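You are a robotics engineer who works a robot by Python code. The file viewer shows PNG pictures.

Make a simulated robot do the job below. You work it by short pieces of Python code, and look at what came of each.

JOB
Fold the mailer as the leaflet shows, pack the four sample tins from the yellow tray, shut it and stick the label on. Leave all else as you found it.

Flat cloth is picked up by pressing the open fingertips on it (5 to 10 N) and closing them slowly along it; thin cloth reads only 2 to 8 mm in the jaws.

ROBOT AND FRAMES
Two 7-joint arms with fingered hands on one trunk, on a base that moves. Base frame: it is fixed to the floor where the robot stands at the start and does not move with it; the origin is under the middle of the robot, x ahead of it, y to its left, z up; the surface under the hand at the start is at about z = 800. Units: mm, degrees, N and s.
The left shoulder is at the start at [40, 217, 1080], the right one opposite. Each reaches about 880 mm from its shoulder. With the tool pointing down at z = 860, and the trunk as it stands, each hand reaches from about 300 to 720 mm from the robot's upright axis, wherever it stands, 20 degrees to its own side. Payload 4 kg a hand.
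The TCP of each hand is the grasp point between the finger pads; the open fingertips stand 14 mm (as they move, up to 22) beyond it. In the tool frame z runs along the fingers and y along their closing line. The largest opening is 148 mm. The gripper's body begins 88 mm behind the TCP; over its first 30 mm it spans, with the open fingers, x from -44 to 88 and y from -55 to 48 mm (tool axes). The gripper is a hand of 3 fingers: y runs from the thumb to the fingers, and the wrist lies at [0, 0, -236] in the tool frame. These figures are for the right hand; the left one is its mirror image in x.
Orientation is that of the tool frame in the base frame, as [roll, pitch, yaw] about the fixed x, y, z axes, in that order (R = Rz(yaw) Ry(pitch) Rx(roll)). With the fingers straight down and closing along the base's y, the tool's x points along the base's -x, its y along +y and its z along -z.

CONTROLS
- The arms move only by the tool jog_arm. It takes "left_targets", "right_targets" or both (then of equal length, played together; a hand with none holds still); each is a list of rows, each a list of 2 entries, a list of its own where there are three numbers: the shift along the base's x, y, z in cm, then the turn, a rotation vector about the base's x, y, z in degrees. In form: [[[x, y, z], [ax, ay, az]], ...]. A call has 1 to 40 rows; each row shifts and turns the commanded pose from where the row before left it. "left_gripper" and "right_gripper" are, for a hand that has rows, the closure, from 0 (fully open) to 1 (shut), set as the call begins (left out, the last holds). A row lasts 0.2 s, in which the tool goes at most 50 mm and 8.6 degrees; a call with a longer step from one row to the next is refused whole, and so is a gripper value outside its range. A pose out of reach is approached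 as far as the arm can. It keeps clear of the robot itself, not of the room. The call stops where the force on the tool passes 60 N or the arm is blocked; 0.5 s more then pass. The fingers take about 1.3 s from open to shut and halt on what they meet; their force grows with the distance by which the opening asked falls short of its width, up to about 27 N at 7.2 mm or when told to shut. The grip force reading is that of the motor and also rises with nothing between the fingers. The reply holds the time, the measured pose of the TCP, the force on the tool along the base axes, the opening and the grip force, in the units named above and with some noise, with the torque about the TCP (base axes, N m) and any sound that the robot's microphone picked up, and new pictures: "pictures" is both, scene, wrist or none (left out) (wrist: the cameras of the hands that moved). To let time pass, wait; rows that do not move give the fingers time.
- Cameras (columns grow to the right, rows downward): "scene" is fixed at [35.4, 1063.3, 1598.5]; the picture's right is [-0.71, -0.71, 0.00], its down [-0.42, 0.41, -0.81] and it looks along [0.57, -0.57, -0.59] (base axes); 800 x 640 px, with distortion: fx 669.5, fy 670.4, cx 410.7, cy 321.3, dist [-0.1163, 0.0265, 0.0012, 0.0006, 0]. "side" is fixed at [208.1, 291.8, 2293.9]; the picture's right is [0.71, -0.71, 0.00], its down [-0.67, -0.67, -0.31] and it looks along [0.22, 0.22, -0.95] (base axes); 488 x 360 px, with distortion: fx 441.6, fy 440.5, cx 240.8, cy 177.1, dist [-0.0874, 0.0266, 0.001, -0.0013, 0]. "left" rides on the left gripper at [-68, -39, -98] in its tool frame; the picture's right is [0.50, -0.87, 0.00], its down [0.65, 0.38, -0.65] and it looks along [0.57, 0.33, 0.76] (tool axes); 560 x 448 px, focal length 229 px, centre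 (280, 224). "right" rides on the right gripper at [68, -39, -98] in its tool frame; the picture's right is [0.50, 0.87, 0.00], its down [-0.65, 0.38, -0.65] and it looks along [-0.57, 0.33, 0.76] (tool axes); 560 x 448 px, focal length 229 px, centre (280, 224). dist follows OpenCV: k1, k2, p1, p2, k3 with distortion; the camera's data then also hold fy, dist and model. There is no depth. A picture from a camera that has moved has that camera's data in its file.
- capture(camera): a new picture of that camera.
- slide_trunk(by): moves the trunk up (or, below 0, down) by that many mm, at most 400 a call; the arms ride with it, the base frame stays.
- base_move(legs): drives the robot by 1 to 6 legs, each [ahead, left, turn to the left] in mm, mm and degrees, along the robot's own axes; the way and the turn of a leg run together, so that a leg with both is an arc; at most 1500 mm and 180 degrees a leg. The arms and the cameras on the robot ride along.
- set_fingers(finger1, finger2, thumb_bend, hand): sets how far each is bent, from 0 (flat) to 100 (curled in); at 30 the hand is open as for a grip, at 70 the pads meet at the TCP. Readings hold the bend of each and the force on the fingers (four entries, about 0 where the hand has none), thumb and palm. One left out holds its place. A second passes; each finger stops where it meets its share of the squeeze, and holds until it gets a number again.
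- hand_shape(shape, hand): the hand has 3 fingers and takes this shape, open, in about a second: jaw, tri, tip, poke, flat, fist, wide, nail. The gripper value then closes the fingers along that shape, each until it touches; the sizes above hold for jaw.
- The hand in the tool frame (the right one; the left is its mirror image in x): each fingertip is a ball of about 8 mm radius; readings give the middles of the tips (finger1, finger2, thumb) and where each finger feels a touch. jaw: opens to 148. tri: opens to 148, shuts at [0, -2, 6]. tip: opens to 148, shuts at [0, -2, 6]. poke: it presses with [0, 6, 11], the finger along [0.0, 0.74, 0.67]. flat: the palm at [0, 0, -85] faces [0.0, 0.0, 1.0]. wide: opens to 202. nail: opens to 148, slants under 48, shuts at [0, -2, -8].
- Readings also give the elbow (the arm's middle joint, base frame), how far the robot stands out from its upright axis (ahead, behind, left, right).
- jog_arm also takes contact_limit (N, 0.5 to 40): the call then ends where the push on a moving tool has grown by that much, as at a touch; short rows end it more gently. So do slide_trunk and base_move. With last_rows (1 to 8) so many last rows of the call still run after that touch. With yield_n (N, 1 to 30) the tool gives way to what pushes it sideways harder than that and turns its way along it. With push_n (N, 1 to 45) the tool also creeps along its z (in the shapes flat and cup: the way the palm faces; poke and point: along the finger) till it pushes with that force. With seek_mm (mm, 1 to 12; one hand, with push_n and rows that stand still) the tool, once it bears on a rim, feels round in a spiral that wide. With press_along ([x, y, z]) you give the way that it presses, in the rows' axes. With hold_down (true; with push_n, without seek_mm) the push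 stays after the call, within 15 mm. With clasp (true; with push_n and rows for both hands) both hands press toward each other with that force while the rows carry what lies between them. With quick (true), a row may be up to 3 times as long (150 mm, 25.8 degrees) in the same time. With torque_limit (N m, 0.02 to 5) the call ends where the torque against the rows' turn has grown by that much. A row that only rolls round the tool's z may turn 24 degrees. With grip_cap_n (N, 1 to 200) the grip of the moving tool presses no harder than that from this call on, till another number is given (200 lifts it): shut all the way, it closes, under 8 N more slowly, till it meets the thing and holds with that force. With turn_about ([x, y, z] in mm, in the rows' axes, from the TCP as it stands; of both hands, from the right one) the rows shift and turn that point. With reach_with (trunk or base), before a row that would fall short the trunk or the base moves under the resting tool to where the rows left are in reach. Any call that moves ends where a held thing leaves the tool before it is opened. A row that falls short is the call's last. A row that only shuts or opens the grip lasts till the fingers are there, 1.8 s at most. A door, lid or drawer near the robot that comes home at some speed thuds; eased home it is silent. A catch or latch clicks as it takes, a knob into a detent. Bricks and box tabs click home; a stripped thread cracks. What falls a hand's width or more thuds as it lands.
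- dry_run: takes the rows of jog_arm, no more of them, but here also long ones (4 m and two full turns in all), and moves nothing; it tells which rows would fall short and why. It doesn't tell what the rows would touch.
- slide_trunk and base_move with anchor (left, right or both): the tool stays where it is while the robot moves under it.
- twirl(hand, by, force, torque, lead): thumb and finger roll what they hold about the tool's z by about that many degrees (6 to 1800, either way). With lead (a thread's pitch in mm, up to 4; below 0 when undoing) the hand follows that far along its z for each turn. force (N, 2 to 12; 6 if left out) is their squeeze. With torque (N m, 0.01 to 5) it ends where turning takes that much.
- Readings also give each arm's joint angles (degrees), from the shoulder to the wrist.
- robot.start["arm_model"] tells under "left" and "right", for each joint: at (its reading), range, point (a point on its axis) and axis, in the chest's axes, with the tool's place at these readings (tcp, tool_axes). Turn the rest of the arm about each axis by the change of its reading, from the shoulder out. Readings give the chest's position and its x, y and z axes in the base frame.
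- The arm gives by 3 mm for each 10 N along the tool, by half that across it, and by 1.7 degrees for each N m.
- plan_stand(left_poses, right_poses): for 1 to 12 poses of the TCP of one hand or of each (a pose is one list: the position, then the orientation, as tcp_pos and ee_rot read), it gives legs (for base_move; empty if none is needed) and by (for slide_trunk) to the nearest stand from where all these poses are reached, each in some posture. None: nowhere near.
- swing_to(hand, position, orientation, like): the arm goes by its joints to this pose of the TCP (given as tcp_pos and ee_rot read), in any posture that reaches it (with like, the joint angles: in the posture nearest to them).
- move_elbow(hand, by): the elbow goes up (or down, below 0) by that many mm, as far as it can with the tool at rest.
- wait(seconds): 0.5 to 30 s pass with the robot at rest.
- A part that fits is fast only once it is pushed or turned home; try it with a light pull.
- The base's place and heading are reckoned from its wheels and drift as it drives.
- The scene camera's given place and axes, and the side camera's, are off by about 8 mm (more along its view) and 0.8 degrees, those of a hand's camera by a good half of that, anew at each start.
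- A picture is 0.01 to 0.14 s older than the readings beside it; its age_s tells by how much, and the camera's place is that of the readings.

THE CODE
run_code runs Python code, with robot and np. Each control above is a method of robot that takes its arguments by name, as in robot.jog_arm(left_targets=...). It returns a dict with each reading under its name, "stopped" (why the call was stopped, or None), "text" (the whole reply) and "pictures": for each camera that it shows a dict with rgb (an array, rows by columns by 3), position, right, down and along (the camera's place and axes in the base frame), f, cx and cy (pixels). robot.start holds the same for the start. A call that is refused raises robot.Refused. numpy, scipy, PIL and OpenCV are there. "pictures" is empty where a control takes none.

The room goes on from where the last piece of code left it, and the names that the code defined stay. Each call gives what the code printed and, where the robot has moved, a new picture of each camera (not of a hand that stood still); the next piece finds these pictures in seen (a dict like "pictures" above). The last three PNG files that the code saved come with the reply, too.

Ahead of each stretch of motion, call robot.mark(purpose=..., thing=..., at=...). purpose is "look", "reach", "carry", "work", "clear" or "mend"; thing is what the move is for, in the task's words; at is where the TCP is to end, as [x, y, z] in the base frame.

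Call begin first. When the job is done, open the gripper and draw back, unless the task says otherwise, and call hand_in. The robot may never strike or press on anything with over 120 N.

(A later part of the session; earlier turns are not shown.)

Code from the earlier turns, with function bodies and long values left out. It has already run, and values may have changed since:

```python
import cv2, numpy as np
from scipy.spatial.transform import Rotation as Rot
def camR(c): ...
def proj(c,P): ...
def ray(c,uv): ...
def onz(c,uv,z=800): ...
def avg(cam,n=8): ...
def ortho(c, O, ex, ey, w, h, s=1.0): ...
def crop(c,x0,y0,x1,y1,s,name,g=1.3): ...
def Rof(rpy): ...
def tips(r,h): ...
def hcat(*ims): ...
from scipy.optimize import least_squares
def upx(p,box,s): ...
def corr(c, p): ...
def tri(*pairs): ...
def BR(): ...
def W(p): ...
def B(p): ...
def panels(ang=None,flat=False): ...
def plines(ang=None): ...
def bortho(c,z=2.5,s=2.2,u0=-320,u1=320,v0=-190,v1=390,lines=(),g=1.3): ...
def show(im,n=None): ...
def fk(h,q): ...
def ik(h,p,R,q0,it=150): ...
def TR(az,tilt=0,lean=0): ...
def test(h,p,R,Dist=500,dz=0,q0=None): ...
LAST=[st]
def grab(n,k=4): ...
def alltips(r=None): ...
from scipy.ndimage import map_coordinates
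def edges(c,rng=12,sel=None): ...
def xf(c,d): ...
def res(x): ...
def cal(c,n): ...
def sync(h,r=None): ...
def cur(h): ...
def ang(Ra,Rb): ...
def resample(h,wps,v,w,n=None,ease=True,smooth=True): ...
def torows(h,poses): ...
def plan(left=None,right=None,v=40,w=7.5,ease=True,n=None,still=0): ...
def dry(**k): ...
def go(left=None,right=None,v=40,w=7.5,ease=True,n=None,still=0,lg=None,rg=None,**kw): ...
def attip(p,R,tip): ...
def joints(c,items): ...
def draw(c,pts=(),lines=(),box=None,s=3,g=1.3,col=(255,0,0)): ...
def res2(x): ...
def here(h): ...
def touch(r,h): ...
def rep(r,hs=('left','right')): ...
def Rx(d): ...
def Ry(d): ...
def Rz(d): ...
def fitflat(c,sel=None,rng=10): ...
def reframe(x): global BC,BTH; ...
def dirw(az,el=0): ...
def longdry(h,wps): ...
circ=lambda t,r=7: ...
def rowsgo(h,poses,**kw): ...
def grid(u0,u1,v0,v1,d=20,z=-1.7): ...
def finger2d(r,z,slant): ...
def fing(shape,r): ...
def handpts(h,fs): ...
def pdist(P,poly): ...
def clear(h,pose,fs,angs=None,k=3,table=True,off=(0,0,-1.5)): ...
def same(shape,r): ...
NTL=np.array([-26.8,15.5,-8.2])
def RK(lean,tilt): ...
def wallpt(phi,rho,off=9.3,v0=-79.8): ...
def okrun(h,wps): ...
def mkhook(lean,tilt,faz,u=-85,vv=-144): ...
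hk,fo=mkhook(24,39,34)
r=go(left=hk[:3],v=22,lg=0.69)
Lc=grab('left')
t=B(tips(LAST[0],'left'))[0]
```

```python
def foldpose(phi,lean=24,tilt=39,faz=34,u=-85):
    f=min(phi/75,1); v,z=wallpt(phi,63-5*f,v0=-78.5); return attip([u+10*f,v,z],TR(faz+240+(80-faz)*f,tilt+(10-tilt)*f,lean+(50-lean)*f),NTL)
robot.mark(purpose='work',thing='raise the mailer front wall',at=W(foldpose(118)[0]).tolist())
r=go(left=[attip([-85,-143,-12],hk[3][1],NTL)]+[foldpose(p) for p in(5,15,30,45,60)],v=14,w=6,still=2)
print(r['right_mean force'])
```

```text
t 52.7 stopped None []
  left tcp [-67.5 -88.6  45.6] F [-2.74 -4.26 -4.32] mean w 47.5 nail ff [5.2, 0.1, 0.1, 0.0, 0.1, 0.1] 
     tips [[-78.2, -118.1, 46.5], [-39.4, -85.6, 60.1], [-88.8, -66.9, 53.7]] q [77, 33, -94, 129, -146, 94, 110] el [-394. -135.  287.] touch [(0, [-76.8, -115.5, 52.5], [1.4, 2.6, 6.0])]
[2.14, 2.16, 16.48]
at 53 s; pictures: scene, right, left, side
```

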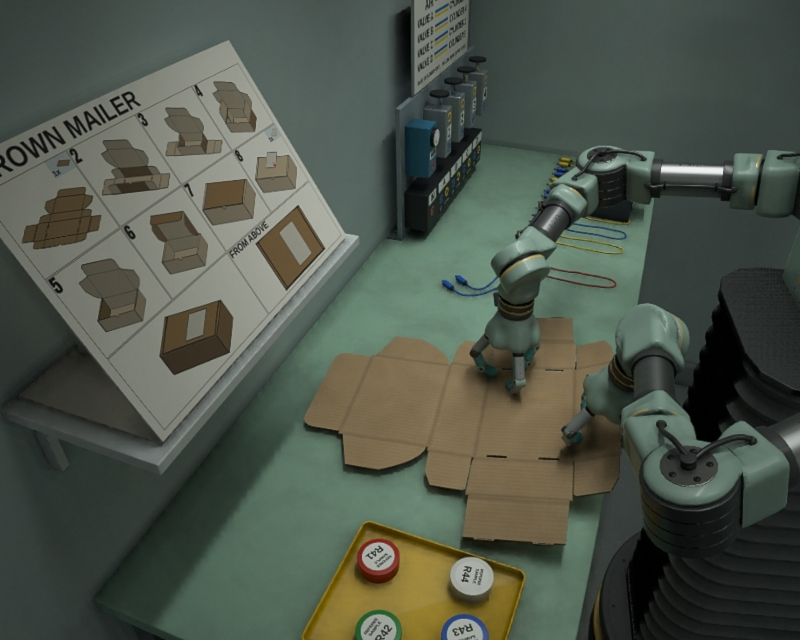

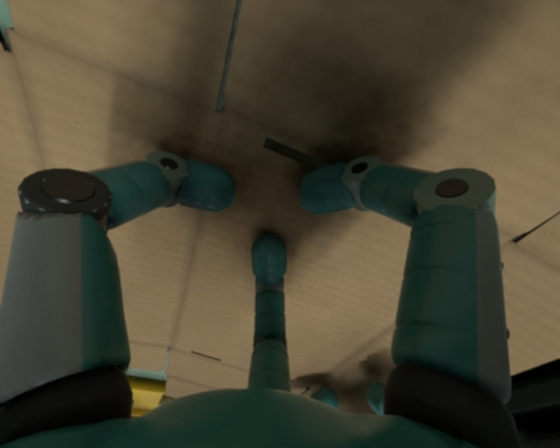

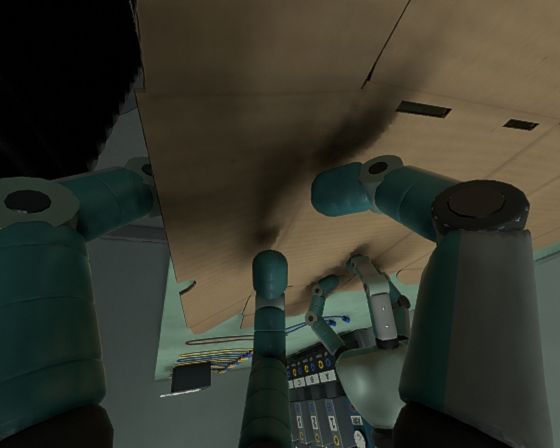

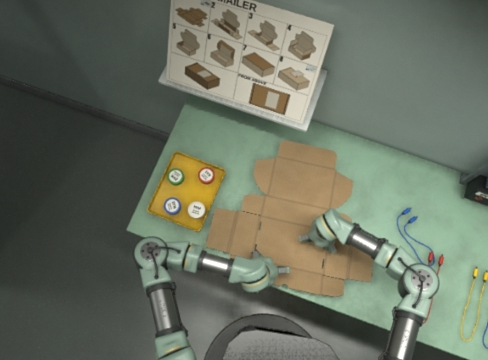

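```python
S=grab('scene'); D=grab('side'); Lc=grab('left'); Rc=grab('right')
show(draw(S,lines=[],box=(290,280,680,570),s=3.6))
show(hcat(draw(D,box=(190,130,400,310),s=4.5),draw(Lc,s=1.8,g=1.8)))
```

```text
at 53 s; pictures: p21.png, p22.png
```

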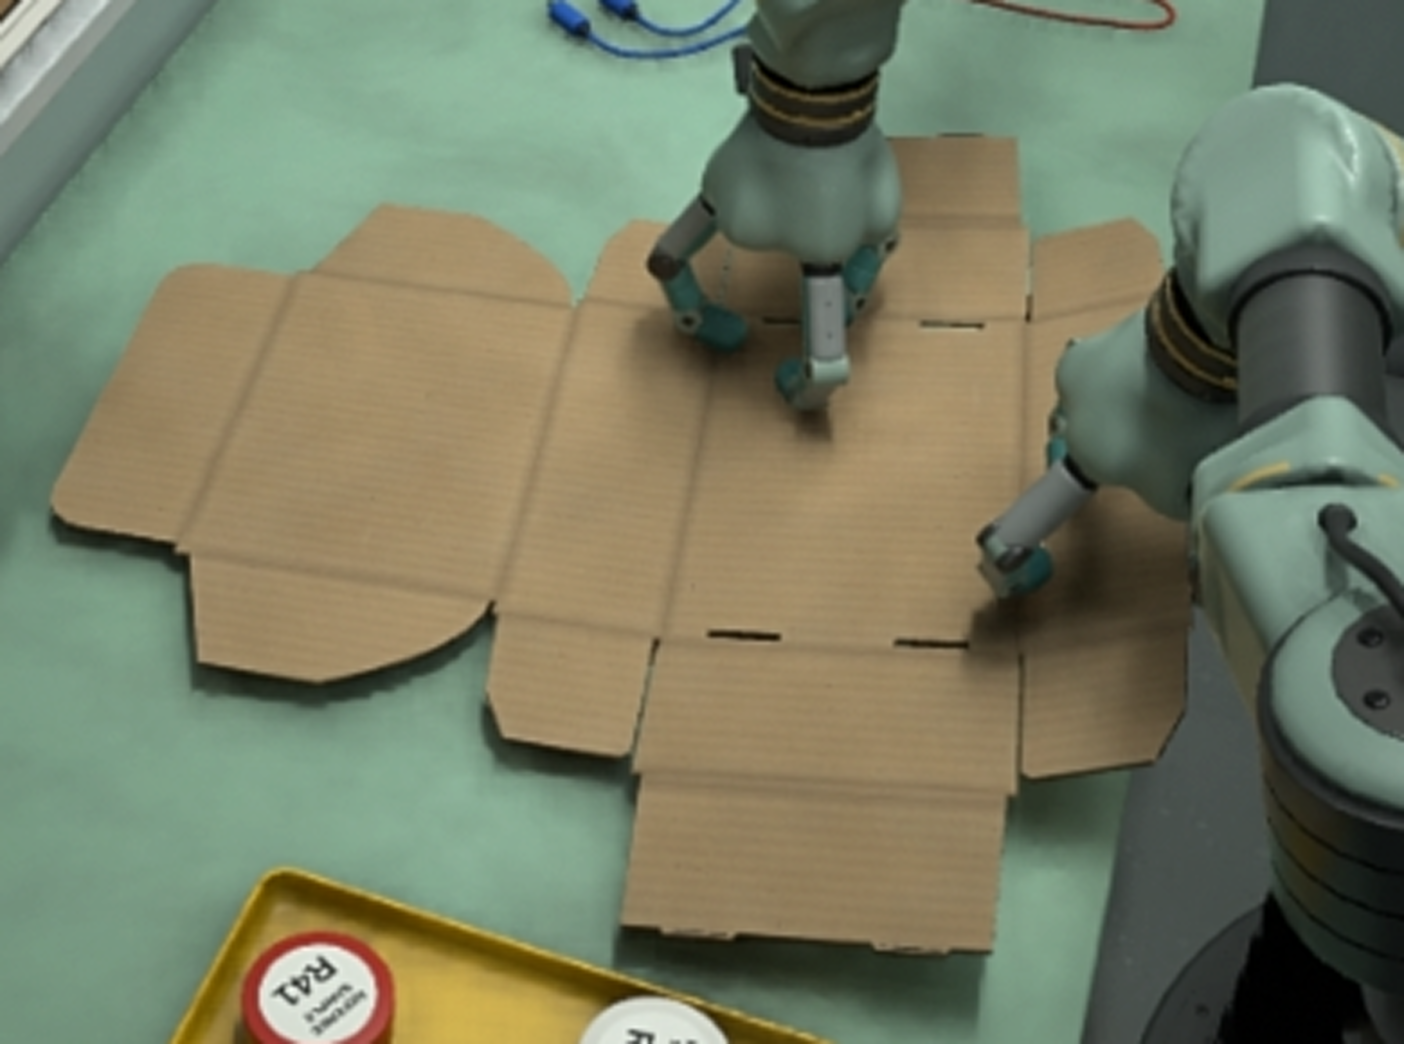

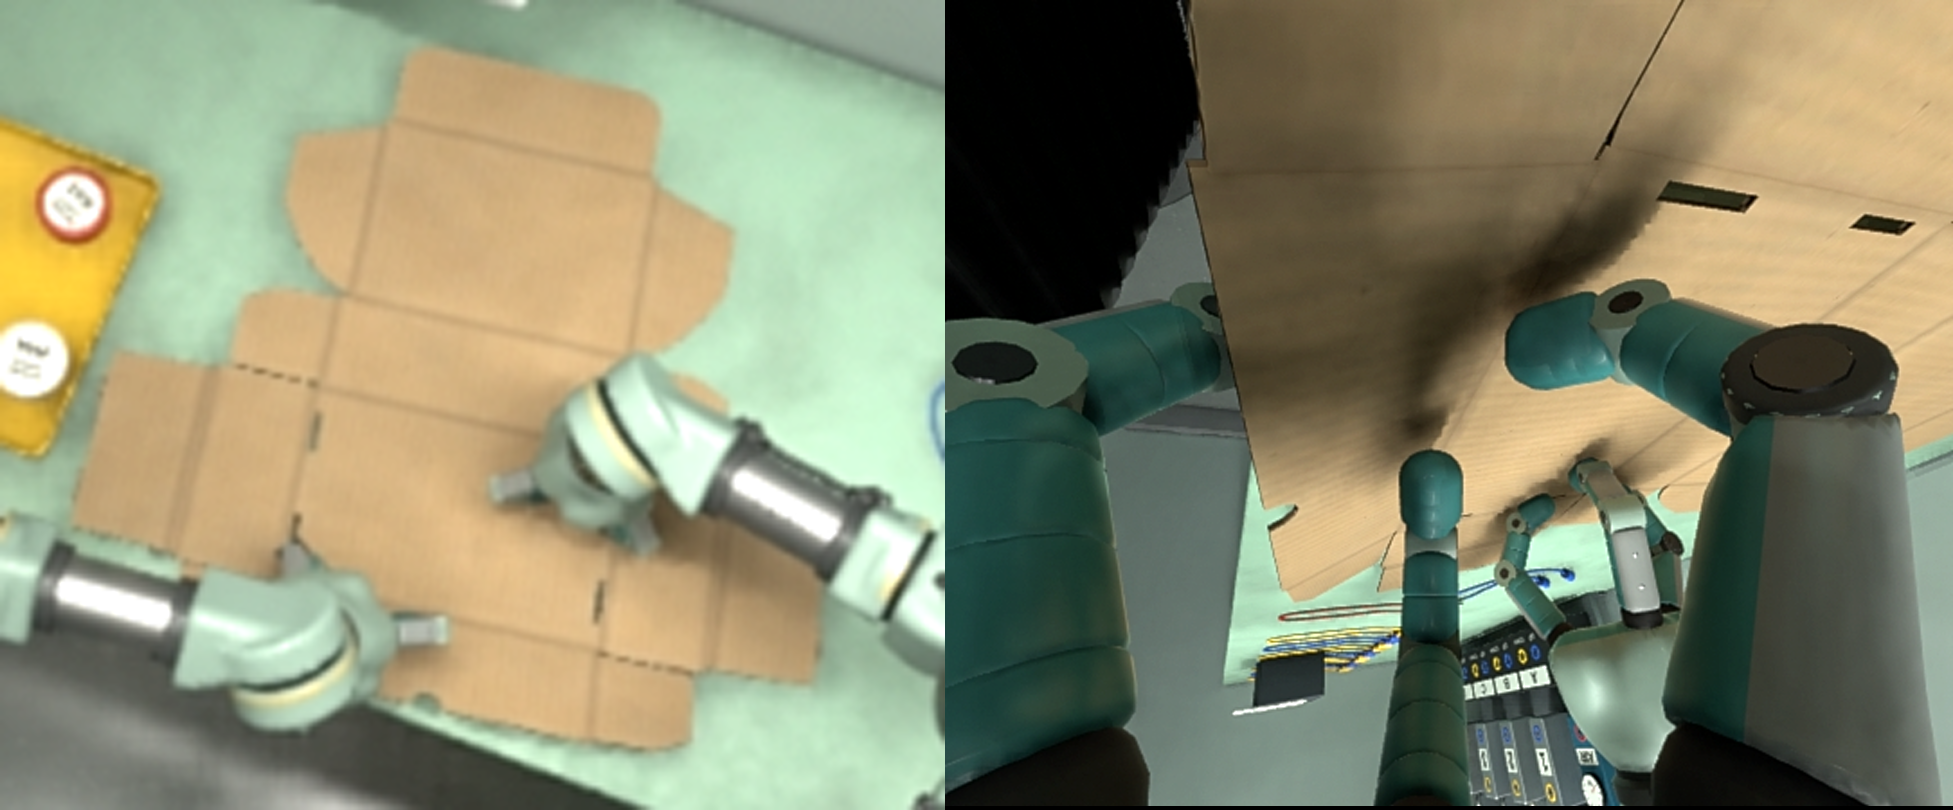

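```python
SC=1.005
def mats(ang=None):
    a=dict(F=0,Bk=0,Lid=0,T=0,DL=0,DR=0,FL=0,FR=0,BL=0,BRr=0,OL=0,OR=0,RL=0,RR=0,IL=0,IR=0); a.update(ang or {})
    def hinge(p,ax,deg):
        M=np.eye(4); R=Rot.from_rotvec(np.array(ax,float)*deg,degrees=True).as_matrix(); p=np.array([p[0],p[1],0.]); M[:3,:3]=R; M[:3,3]=p-R@p; return M
    M={'floor':np.eye(4)}; M['F']=hinge((0,-76),(-1,0,0),a['F']); M['Bk']=hinge((0,76),(1,0,0),a['Bk'])
    M['Lid']=M['Bk']@hinge((0,150.5),(1,0,0),a['Lid']); M['T']=M['Lid']@hinge((0,297),(1,0,0),a['T'])
    for s,k,kk in((-1,'L','BL'),(1,'R','BRr')):
        M['D'+k]=M['Lid']@hinge((s*110,0),(0,-s,0),a['D'+k]); M['F'+k]=M['F']@hinge((s*117,0),(0,-s,0),a['F'+k]); M[kk]=M['Bk']@hinge((s*117,0),(0,-s,0),a[kk])
        M['O'+k]=hinge((s*119.5,0),(0,-s,0),a['O'+k]); M['R'+k]=M['O'+k]@hinge((s*194.5,0),(0,-s,0),a['R'+k]); M['I'+k]=M['R'+k]@hinge((s*201,0),(0,-s,0),a['I'+k])
    return M
FLAT={n:p[:,:2].copy() for n,p in panels().items()}
def P3(M,n,uv,zz=0.): uv=np.atleast_2d(uv); return (np.c_[uv,np.full(len(uv),zz),np.ones(len(uv))]@M[n].T)[:,:3]*SC
def place(P,pose): return P@Rot.from_rotvec(pose[3:],degrees=True).as_matrix().T+pose[:3]
def panels(ang=None,pose=None):
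    M=mats(ang); pose=np.zeros(6) if pose is None else np.asarray(pose,float)
    return {n:place(P3(M,n,p),pose) for n,p in FLAT.items()}
def plines(ang=None,pose=None): return [W(np.r_[p,p[:1]]) for p in panels(ang,pose).values()]
def clear(h,pose,fs,angs=None,k=3,table=True,off=(0,0,0),bp=None):
    P,Rr,Nm=handpts(h,fs); P=pose[0]+P@pose[1].T; out={}
    for n,poly in panels(angs,bp).items():
        d=pdist(P,poly+off)-Rr
        for i in np.argsort(d)[:12]: out.setdefault((Nm[i],n),round(float(d[i]),1))
    if table:
        d=P[:,2]+1.7-Rr
        for i in np.argsort(d)[:6]: out.setdefault((Nm[i],'table'),round(float(d[i]),1))
    return [(a+'/'+b,d) for (a,b),d in sorted(out.items(),key=lambda x:x[1])[:k]]
def fitpts(obs,free,ang0=None,full=False,pose0=None):
    ang0=dict(ang0 or {}); pose0=np.zeros(6) if pose0 is None else np.array(pose0,float); pi=[0,1,2,3,4,5] if full else [0,1,5]
    def un(x):
        a=dict(ang0); a.update(dict(zip(free,x[len(pi):]))); p=pose0.copy(); p[pi]=x[:len(pi)]; return a,p
    def f(x):
        a,p=un(x); M=mats(a)
        return np.concatenate([(proj(c,W(place(P3(M,n,uv,0.8),p)))[0]-px) for c,n,uv,px in obs]+[(x[len(pi):]-[ang0.get(k,0) for k in free])/60])
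    s=least_squares(f,np.r_[pose0[pi],[ang0.get(k,0) for k in free]],loss='soft_l1'); a,p=un(s.x)
    print('rms',np.sqrt(np.mean(s.fun**2)).round(2),'pose',p.round(1),{k:round(float(v),1) for k,v in a.items()}); return a,p
def ob(c,box,s,L): return [(c,n,uv,upx(px,box,s)) for n,uv,px in L]
o=ob(S,(290,280),3.6,[('Lid',(-110,297),(176,551)),('Lid',(110,297),(300,272)),('DL',(-173.5,267.5),(198,660)),('DL',(-173.5,215),(318,682)),('DR',(173.5,267.5),(382,205)),('Lid',(-110,151),(494,602)),('Lid',(110,151),(577,306)),
('floor',(-113.7,40),(744,635)),('floor',(-113.7,-40),(931,643)),('floor',(113.7,-40),(952,324)),('IL',(-273,69.3),(623,925)),('IL',(-273,-69.3),(993,948)),('OL',(-194.5,76),(634,772)),('OL',(-194.5,-76),(1016,795)),
('IR',(273,-69.3),(1017,138)),('OR',(194.5,-76),(1028,228)),('FL',(-187.5,-131.5),(1157,761)),('FL',(-164,-144),(1186,712)),('FR',(187.5,-131.5),(1132,218)),('BL',(-187.5,132),(503,738))])
o+=ob(D,(190,130),4.5,[('DL',(-173.5,267.5),(297,137)),('DR',(173.5,267.5),(734,232)),('IL',(-273,69.3),(117,353)),('IL',(-273,-69.3),(76,526)),('IR',(273,-69.3),(813,681)),('F',(0,-139.5),(425,694)),('floor',(-113.7,40),(315,431)),('floor',(113.7,-40),(599,602)),('BL',(-187.5,132),(243,302))])
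A,BP=fitpts(o,['F','Bk','OR','OL','Lid','DR'],full=True)
```

```text
rms 0.38 pose [-3.1  8.2 16.8 -8.1  3.1 -3. ] {'F': 14.1, 'Bk': 7.6, 'OR': 3.4, 'OL': -0.4, 'Lid': 0.8, 'DR': 2.5}
at 53 s; pictures: none, as the robot has not moved
```

```python
robot.mark(purpose='mend',thing='lay the mailer floor flat again',at=W(cur('left')[0]+[0,0,-28]).tolist())
sync('left'); p0,R0=cur('left')
r=go(left=[attip([-80,-118,18],foldpose(40)[1],NTL)],n=4)
sync('right')
r=go(right=here('right'),n=6,push_n=36,press_along=[0,0,-1],hold_down=True)
print(r['left_mean force'],r['left_finger forces'],touch(r,'left'))
S=grab('scene'); print(fitflat(S,lambda p:p[1]>-75,rng=16))
```

```text
t 54.2 stopped None []
  left tcp [-61.4 -88.8  22.2] F [-0.62 -1.16 -2.8 ]  w 46.9 nail ff [3.4, 0.0, 0.1, 0.0, 0.1, 0.0] 
     tips [[-77.5, -115.1, 18.8], [-34.7, -93.3, 38.7], [-78.6, -64.1, 31.5]] q [72, 37, -96, 131, -153, 84, 103] el [-412. -158.  264.] touch [(0, [-77.0, -113.0, 25.6], [0.5, 2.0, 6.7])]
t 56.0 stopped None []
  right tcp [80.7 44.3 -0.4] F [ 0.36 -1.79 26.08] mean w 39.7 nail ff [13.0, 18.6, 0.1, 0.0, 4.0, 0.1] 
     tips [[100.8, 26.5, 8.3], [54.8, 34.3, 9.1], [85.9, 70.2, 8.9]] q [81, 21, -99, 84, -124, 90, 50] el [320. -99. 300.] touch [(0, [97.2, 28.7, 0.5], [-3.7, 2.2, -7.8]), (1, [59.6, 33.9, 0.5], [4.8, -0.4, -8.7]), (2, [87.3, 69.5, 0.5], [1.5, -0.7, -8.3])]
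[0.19, 0.22, -5.82] [6.0, 0.0, 0.0, 0.0, 0.0, 0.0] [(0, [-78.1, -113.9, 20.1], [1.0, 3.8, 5.5])]
(array([-3.65,  8.67, -3.73]), 67, np.float64(3.131826991227414))
at 56 s; pictures: scene, right, left, side
```

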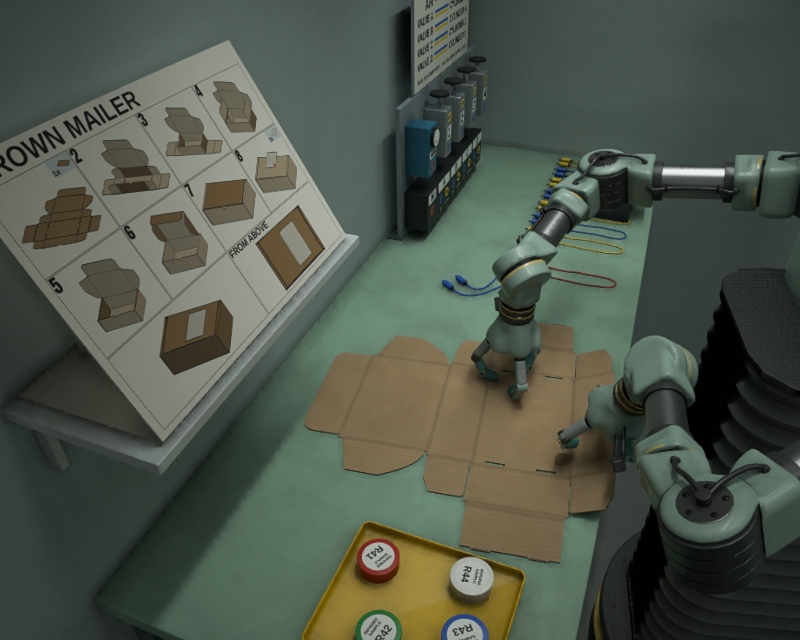

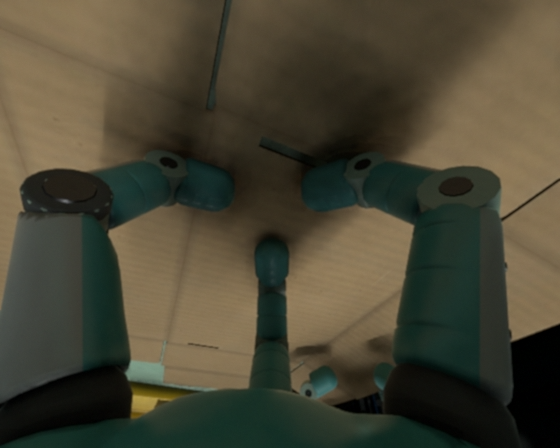

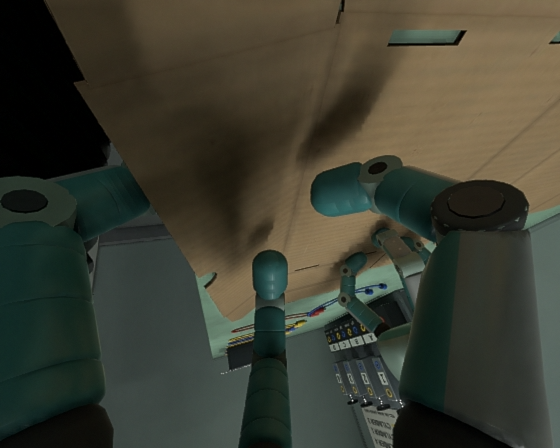

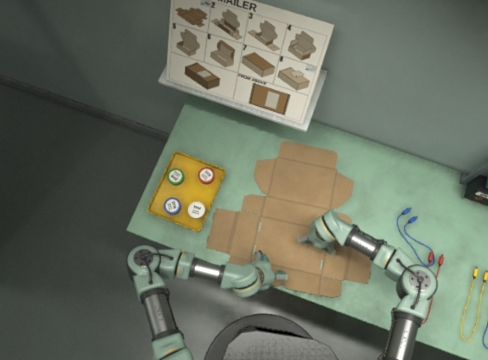

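```python
ESEG=[]
for s,k,kk in((-1,'L','BL'),(1,'R','BRr')):
    for n,pts in (('F',[(12,-149.5),(117,-149.5)]),('F'+k,[(119,-146.8),(164,-144),(187.5,-131.5),(187.5,-82)]),('I'+k,[(201,-73),(273,-69.3),(273,-55)]),('I'+k,[(273,-25),(273,25)]),('I'+k,[(273,55),(273,69.3),(201,73)]),
                  (kk,[(187.5,82),(187.5,132),(164,144),(125,146.5)]),('D'+k,[(135,163),(155,183),(173.5,215),(173.5,267.5),(110,290)]),('T',[(104,300),(104,345)]),('T',[(85,365),(0,365)]),('O'+k,[(122,-76),(194,-76)]),('O'+k,[(194,76),(122,76)]),
                  ('F'+k,[(184,-79),(120,-79)]),(kk,[(120,79),(184,79)]),('floor',[(0,-76),(117,-76)]),('floor',[(117,76),(0,76)]),('floor',[(119.5,-74),(119.5,74)]),('R'+k,[(198,-72),(198,72)]),
                  ('F',[(117,-147),(117,-79)]),('Bk',[(117,79),(117,147)]),('Lid',[(110,155),(110,290)]),('Lid',[(104,297),(0,297)])):
        for a,b in zip(pts[:-1],pts[1:]):
            a=np.array(a,float)*[s,1];b=np.array(b,float)*[s,1];L=np.linalg.norm(b-a);d=(b-a)/L
            for t in np.arange(4,L-3,7): ESEG.append((n,a+d*t,d))
EPN=[e[0] for e in ESEG]; EPU=np.array([e[1] for e in ESEG]); EPD=np.array([e[2] for e in ESEG]); EIDX={n:np.array([i for i,m in enumerate(EPN) if m==n]) for n in set(EPN)}
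def epts(a,p,dd=0):
    M=mats(a); out=np.zeros((len(EPU),3))
    for n,ix in EIDX.items(): out[ix]=P3(M,n,EPU[ix]+dd*EPD[ix])
    return W(place(out,p))
def silh(c,a,p):
    m=np.zeros(c['rgb'].shape[:2],np.uint8)
    for L in plines(a,p):
        L=np.concatenate([np.linspace(x,y,8) for x,y in zip(L[:-1],L[1:])]); u=proj(c,L)
        u=u[(np.abs(u)<5000).all(1)]
        if len(u)>2: cv2.fillPoly(m,[(u*16).astype(np.int32)],1,cv2.LINE_8,4)
    return m
def fitsil(cs,free,a0,p0=None,full=False,rngs=(9,5,3),quiet=False):
    a=dict(a0); p=np.zeros(6) if p0 is None else np.array(p0,float); pi=[0,1,2,3,4,5] if full else [0,1,5]; a00=dict(a); p00=p.copy()
    for rng in rngs:
        O=[]
        for c in cs:
            im=c['rgb'].astype(float); ch=(im[...,0]-im[...,1])/(im[...,0]+im[...,1]+10); m=silh(c,a,p).astype(float)
            u=proj(c,epts(a,p)); u2=proj(c,epts(a,p,1.)); d=u2-u; d/=np.linalg.norm(d,axis=1,keepdims=True)+1e-9; nn=np.c_[d[:,1],-d[:,0]]
            ts=np.arange(-rng-2,rng+2.01,.25); ix=[];ob_=[];ns=[]
            for i in range(len(u)):
                if (u[i]<rng+4).any() or u[i,0]>m.shape[1]-rng-5 or u[i,1]>m.shape[0]-rng-5: continue
                mm=map_coordinates(m,[u[i,1]+nn[i,1]*np.array([-2.5,2.5]),u[i,0]+nn[i,0]*np.array([-2.5,2.5])],order=0)
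                if mm[0]==mm[1]: continue
                n_=nn[i]*(1 if mm[0] else -1); q=u[i]+ts[:,None]*n_; v=map_coordinates(ch,[q[:,1],q[:,0]],order=1)
                aa,bb=v[:6].mean(),v[-6:].mean()
                if aa<0.04 or bb>0.015 or bb<-0.17: continue
                mid=(aa+bb)/2; k=np.where((v[:-1]>mid)&(v[1:]<=mid))[0]
                if len(k)!=1: continue
                ix.append(i); ob_.append(q[k[0]]+0.125*n_); ns.append(n_)
            O.append((np.array(ix,int),np.array(ob_).reshape(-1,2),np.array(ns).reshape(-1,2)))
        def un(x):
            aa=dict(a); aa.update(dict(zip(free,x[len(pi):]))); pp=p.copy(); pp[pi]=x[:len(pi)]; return aa,pp
        def f(x):
            aa,pp=un(x); E=epts(aa,pp)
            return np.concatenate([((proj(c,E[ix])-o)*n_).sum(1)+0.3 for c,(ix,o,n_) in zip(cs,O) if len(ix)]+[(x[len(pi):]-[a00.get(k,0) for k in free])/15,(x[:len(pi)]-p00[pi])/20])
        s=least_squares(f,np.r_[p[pi],[a.get(k,0) for k in free]],loss='cauchy',f_scale=max(0.5,rng/5)); a,p=un(s.x)
    if not quiet: print('n',[len(o[0]) for o in O],'med',np.median(np.abs(s.fun)).round(2),'pose',p.round(1),{k:round(float(v),1) for k,v in a.items()})
    return a,p
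D=grab('side')
A,BP=fitsil([S,D],['F','Bk','OR','OL','Lid','DR','DL','FL','FR'],dict(F=25,Bk=4),[-3.6,8.6,0,0,0,-3.7],full=True)
show(draw(S,alltips(),plines(A,BP),box=(290,280,680,570),s=3.2))
```

```text
n [199, 193] med 0.17 pose [-4.3  9.   0.3  0.1 -0.3 -3.8] {'F': 24.1, 'Bk': 0.5, 'OR': 0.7, 'OL': 0.5, 'Lid': -0.6, 'DR': 0.6, 'DL': 0.2, 'FL': -0.6, 'FR': -0.1}
at 56 s; pictures: p23.png
```

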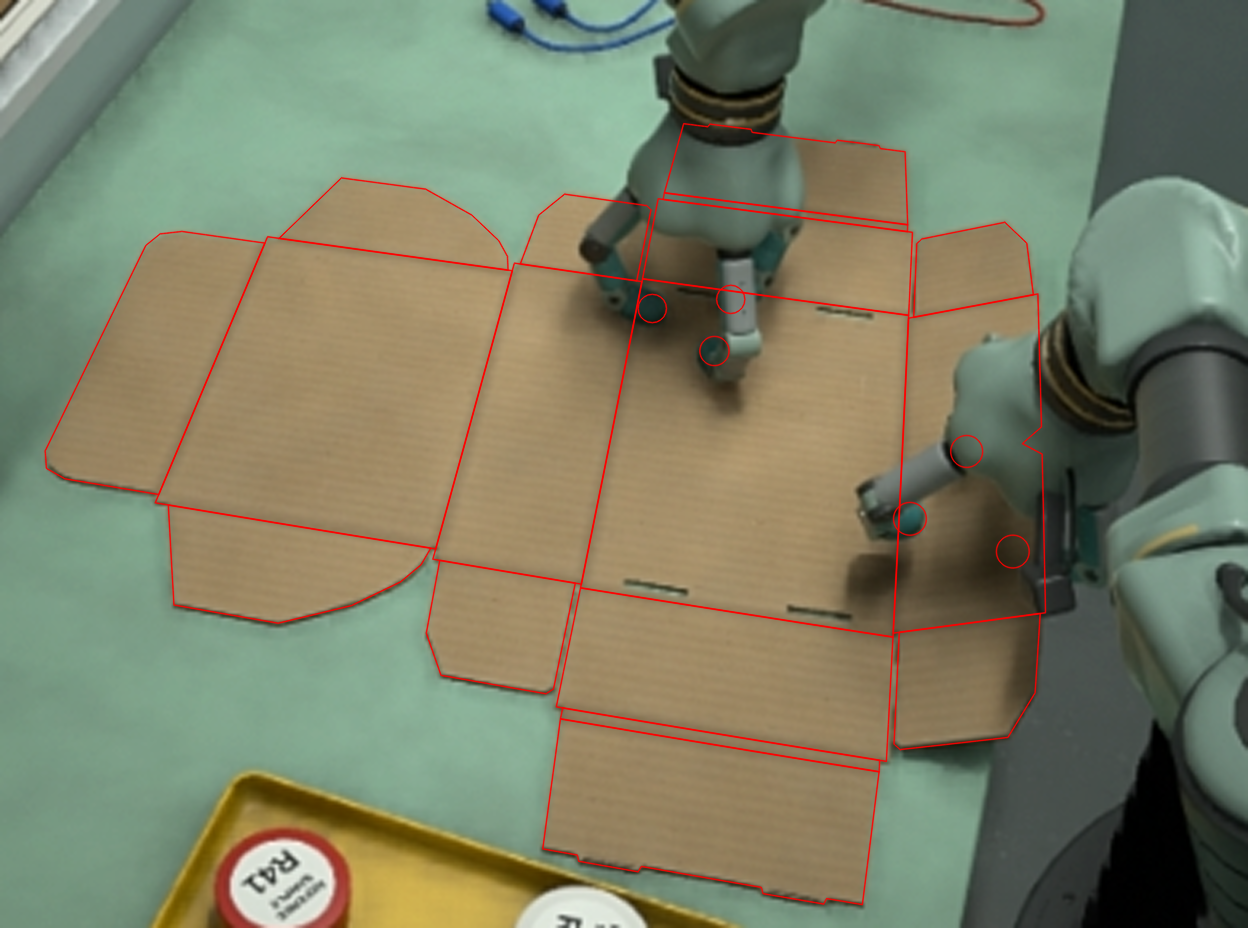

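```python
reframe([BP[0],BP[1],BP[5]]); sync('left')
p0,R0=cur('left'); t0=B(tips(LAST[0],'left'))[0]; print(t0,p0+R0@NTL)
def slerp(Ra,Rb,f): return Rot.from_rotvec(Rot.from_matrix(Rb@Ra.T).as_rotvec()*f).as_matrix()@Ra
RE=TR(310,14,45)
def fold2(phi):
    v,z=wallpt(phi,52,v0=-78); return attip([t0[0],v,z],slerp(R0,RE,min(1,(phi-30)/50)),NTL)
print(fold2(31)[0]-p0)
robot.mark(purpose='work',thing='raise the mailer front wall',at=W(fold2(118)[0]).tolist())
r=go(left=[fold2(p) for p in(36,45,55,65,75)],v=9,w=5,still=2)
S=grab('scene'); D=grab('side')
A,BP=fitsil([S,D],['F','Bk','OR','OL','FL','FR'],dict(F=68),full=True)
```

```text
[ -66.22 -131.37   14.57] [ -65.44 -129.93   16.35]
[-0.84  2.62  2.16]
t 58.3 stopped None []
  left tcp [-55.2 -72.6  48.9] F [-1.05 -3.3  -4.06] mean w 47.8 nail ff [4.6, 0.0, 0.0, 0.0, 0.0, 0.0] 
     tips [[-66.4, -101.9, 49.8], [-26.9, -70.1, 63.0], [-75.9, -50.4, 57.1]] q [79, 32, -93, 121, -140, 91, 100] el [-372. -164.  296.] touch [(0, [-67.0, -96.3, 52.7], [-0.6, 5.7, 2.9])]
n [201, 182] med 0.16 pose [-1.3  3.2 -0.1  0.8 -0.3 -1.4] {'F': 67.8, 'Bk': -0.7, 'OR': 0.4, 'OL': 0.7, 'FL': 0.4, 'FR': 0.1}
at 58 s; pictures: scene, left, side
```

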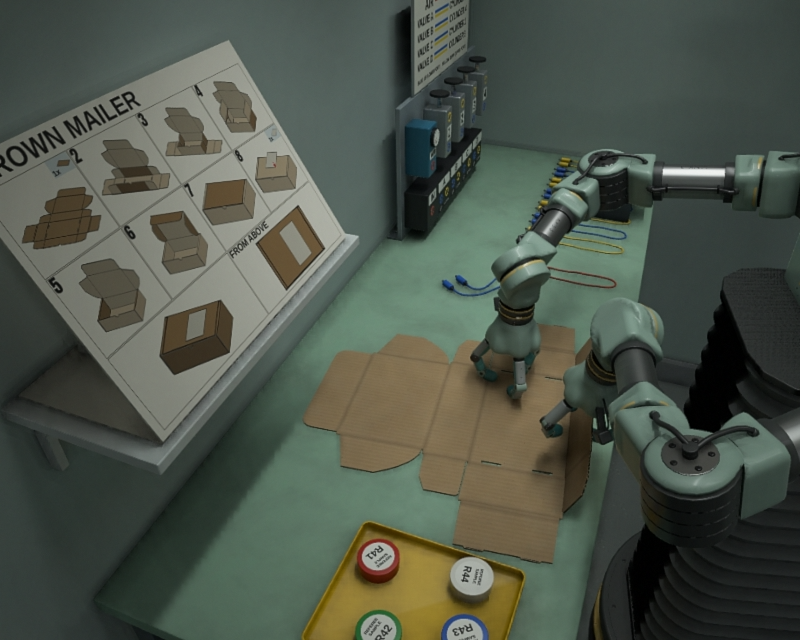

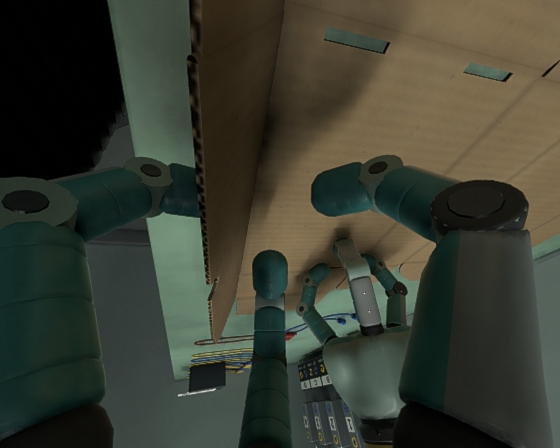

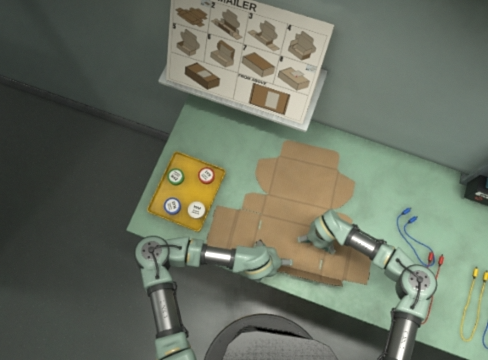

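```python
reframe([BP[0],BP[1],BP[5]]); sync('left'); p0,R0=cur('left'); t0=p0+R0@NTL; print(t0)
RE=TR(320,12,50)
def fold3(phi):
    f=(phi-72)/45; v,z=wallpt(phi,54,v0=-78); return attip([t0[0]+16*f,v,z],slerp(R0,RE,np.clip(f,0,1)),NTL)
r=go(left=[fold3(p) for p in(80,90,100,110,117)],v=9,w=5,still=2)
S=grab('scene'); D=grab('side')
A,BP=fitsil([S,D],['F'],dict(F=110),full=True)
p0,R0=cur('left')
r=go(left=[(p0+[0,-28,0],R0)],v=12,still=1)
S=grab('scene'); D=grab('side')
A,BP=fitsil([S,D],['F'],dict(F=90),BP,full=False)
show(draw(S,alltips(),plines(A,BP),box=(290,280,680,570),s=3.2))
```

```text
[ -63.14 -107.17   49.6 ]
t 60.7 stopped None []
  left tcp [-41.  -29.7  51.7] F [-1.21 -4.01  0.44] mean w 47.5 nail ff [3.9, 0.0, 0.0, 0.0, 0.0, 0.1] 
     tips [[-46.3, -60.5, 54.3], [-13.3, -21.5, 64.9], [-65.2, -11.1, 59.2]] q [80, 26, -92, 108, -135, 92, 100] el [-336. -159.  305.] touch [(0, [-49.0, -54.6, 46.4], [-2.8, 6.0, -7.9])]
n [217, 185] med 0.18 pose [ 0.2  0.1  1.   0.1 -0.2  0. ] {'F': 94.7}
t 62.2 stopped None []
  left tcp [-40.2 -57.5  51.5] F [ 0.85 -2.05  0.5 ]  w 47.0 nail ff [1.6, 0.0, 0.0, 0.0, 0.0, 0.0] 
     tips [[-46.5, -88.1, 54.2], [-12.5, -49.2, 64.6], [-64.4, -38.9, 59.1]] q [80, 27, -93, 114, -138, 94, 105] el [-340. -159.  303.] touch [(0, [-46.2, -81.1, 54.1], [0.3, 7.0, -0.1])]
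n [194, 207] med 0.18 pose [ 0.1  0.2  1.   0.1 -0.2  0. ] {'F': 87.7}
at 62 s; pictures: scene, left, side, p24.png
```

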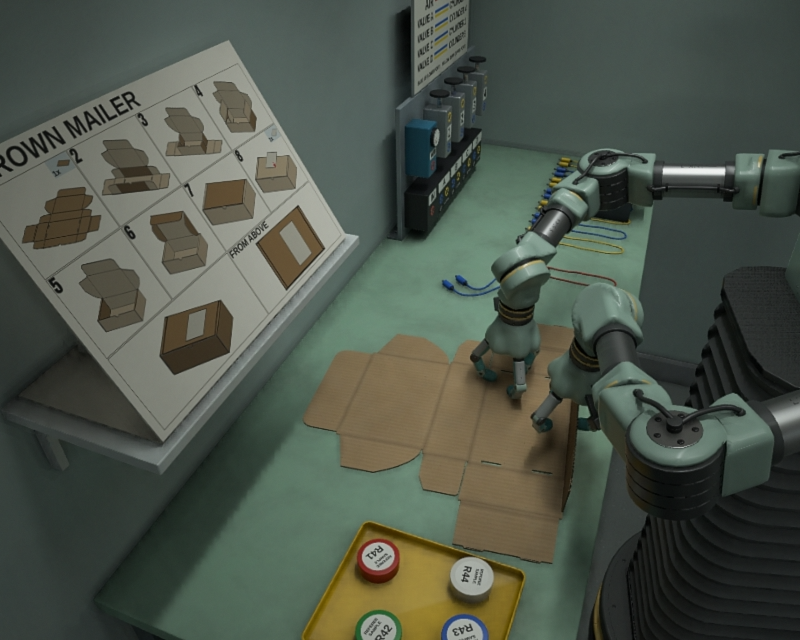

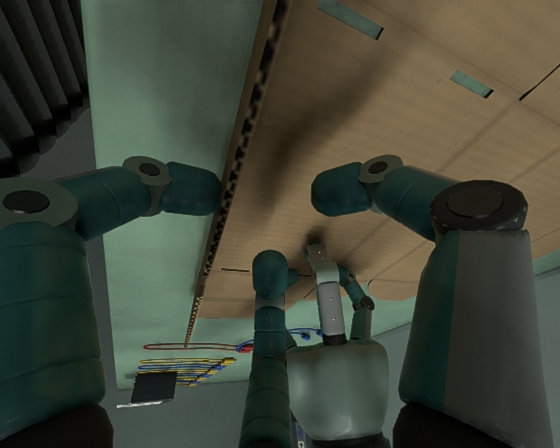

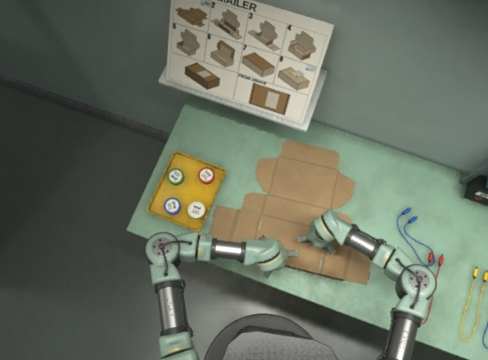

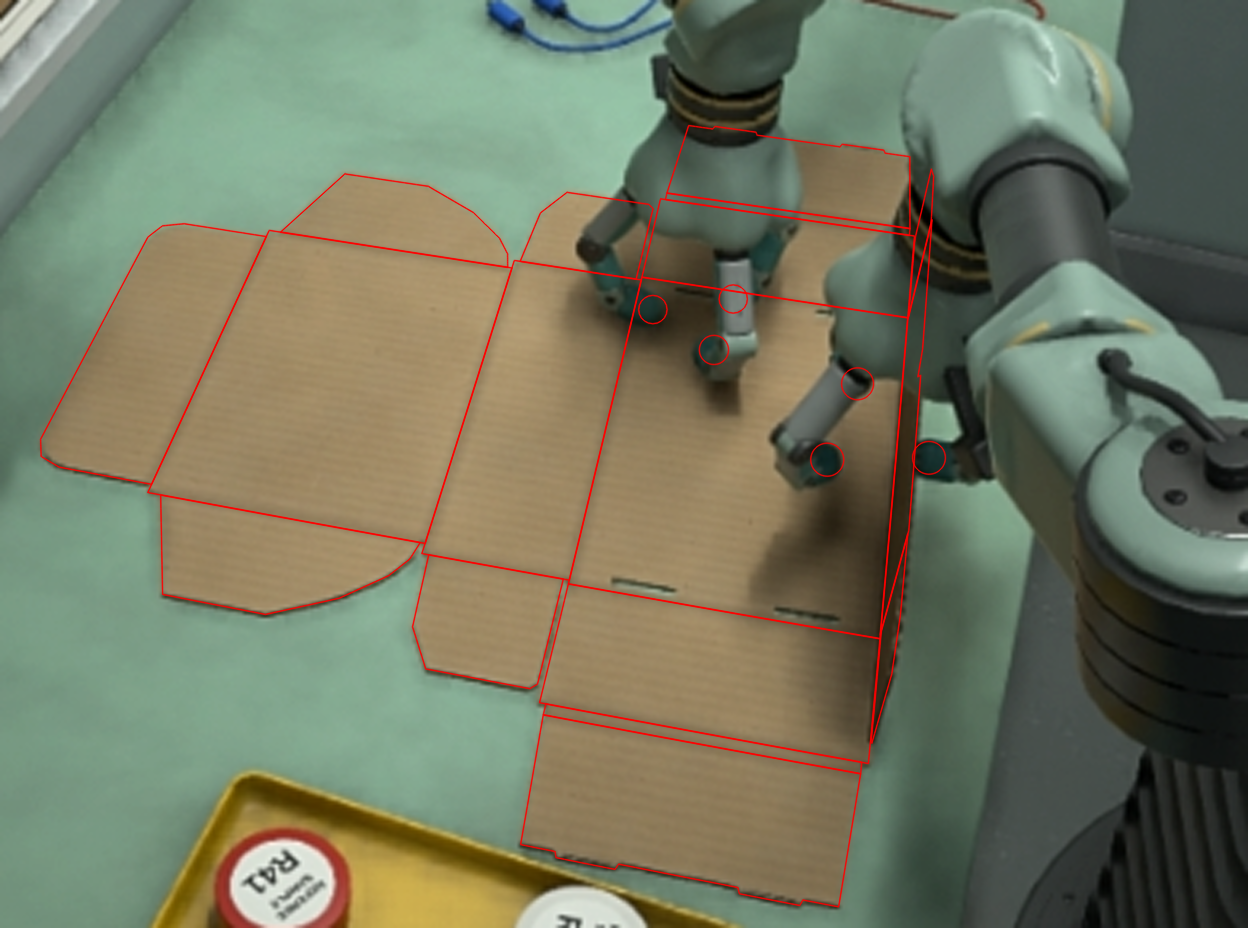

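```python
RE=TR(315,14,40)
r=go(left=[attip([-55,-110,52],slerp(cur('left')[1],RE,.5),NTL),attip([-88,-113,50],RE,NTL)],v=16,still=1)
S=grab('scene'); D=grab('side'); Lc=grab('left')
A,BP=fitsil([S,D],['F'],dict(F=70),None,full=False)
print(r['left_finger forces'])
show(draw(Lc,[],plines(A,BP),s=2,g=1.6))
```

```text
t 64.8 stopped None []
  left tcp [-77.7 -79.1  49.2] F [ 0.15 -0.91 -0.7 ]  w 47.6 nail ff [0.5, 0.0, 0.0, 0.1, 0.0, 0.1] 
     tips [[-87.3, -109.5, 51.0], [-50.0, -73.3, 63.5], [-100.6, -58.7, 56.2]] q [78, 36, -92, 121, -137, 90, 100] el [-389. -194.  297.] touch [(0, [-87.1, -103.2, 54.2], [0.3, 6.3, 3.2])]
n [185, 187] med 0.19 pose [ 0.3  0.3  0.   0.   0.  -0. ] {'F': 65.0}
[0.5, 0.0, 0.0, 0.1, 0.0, 0.1]
at 65 s; pictures: scene, left, side, p25.png
```

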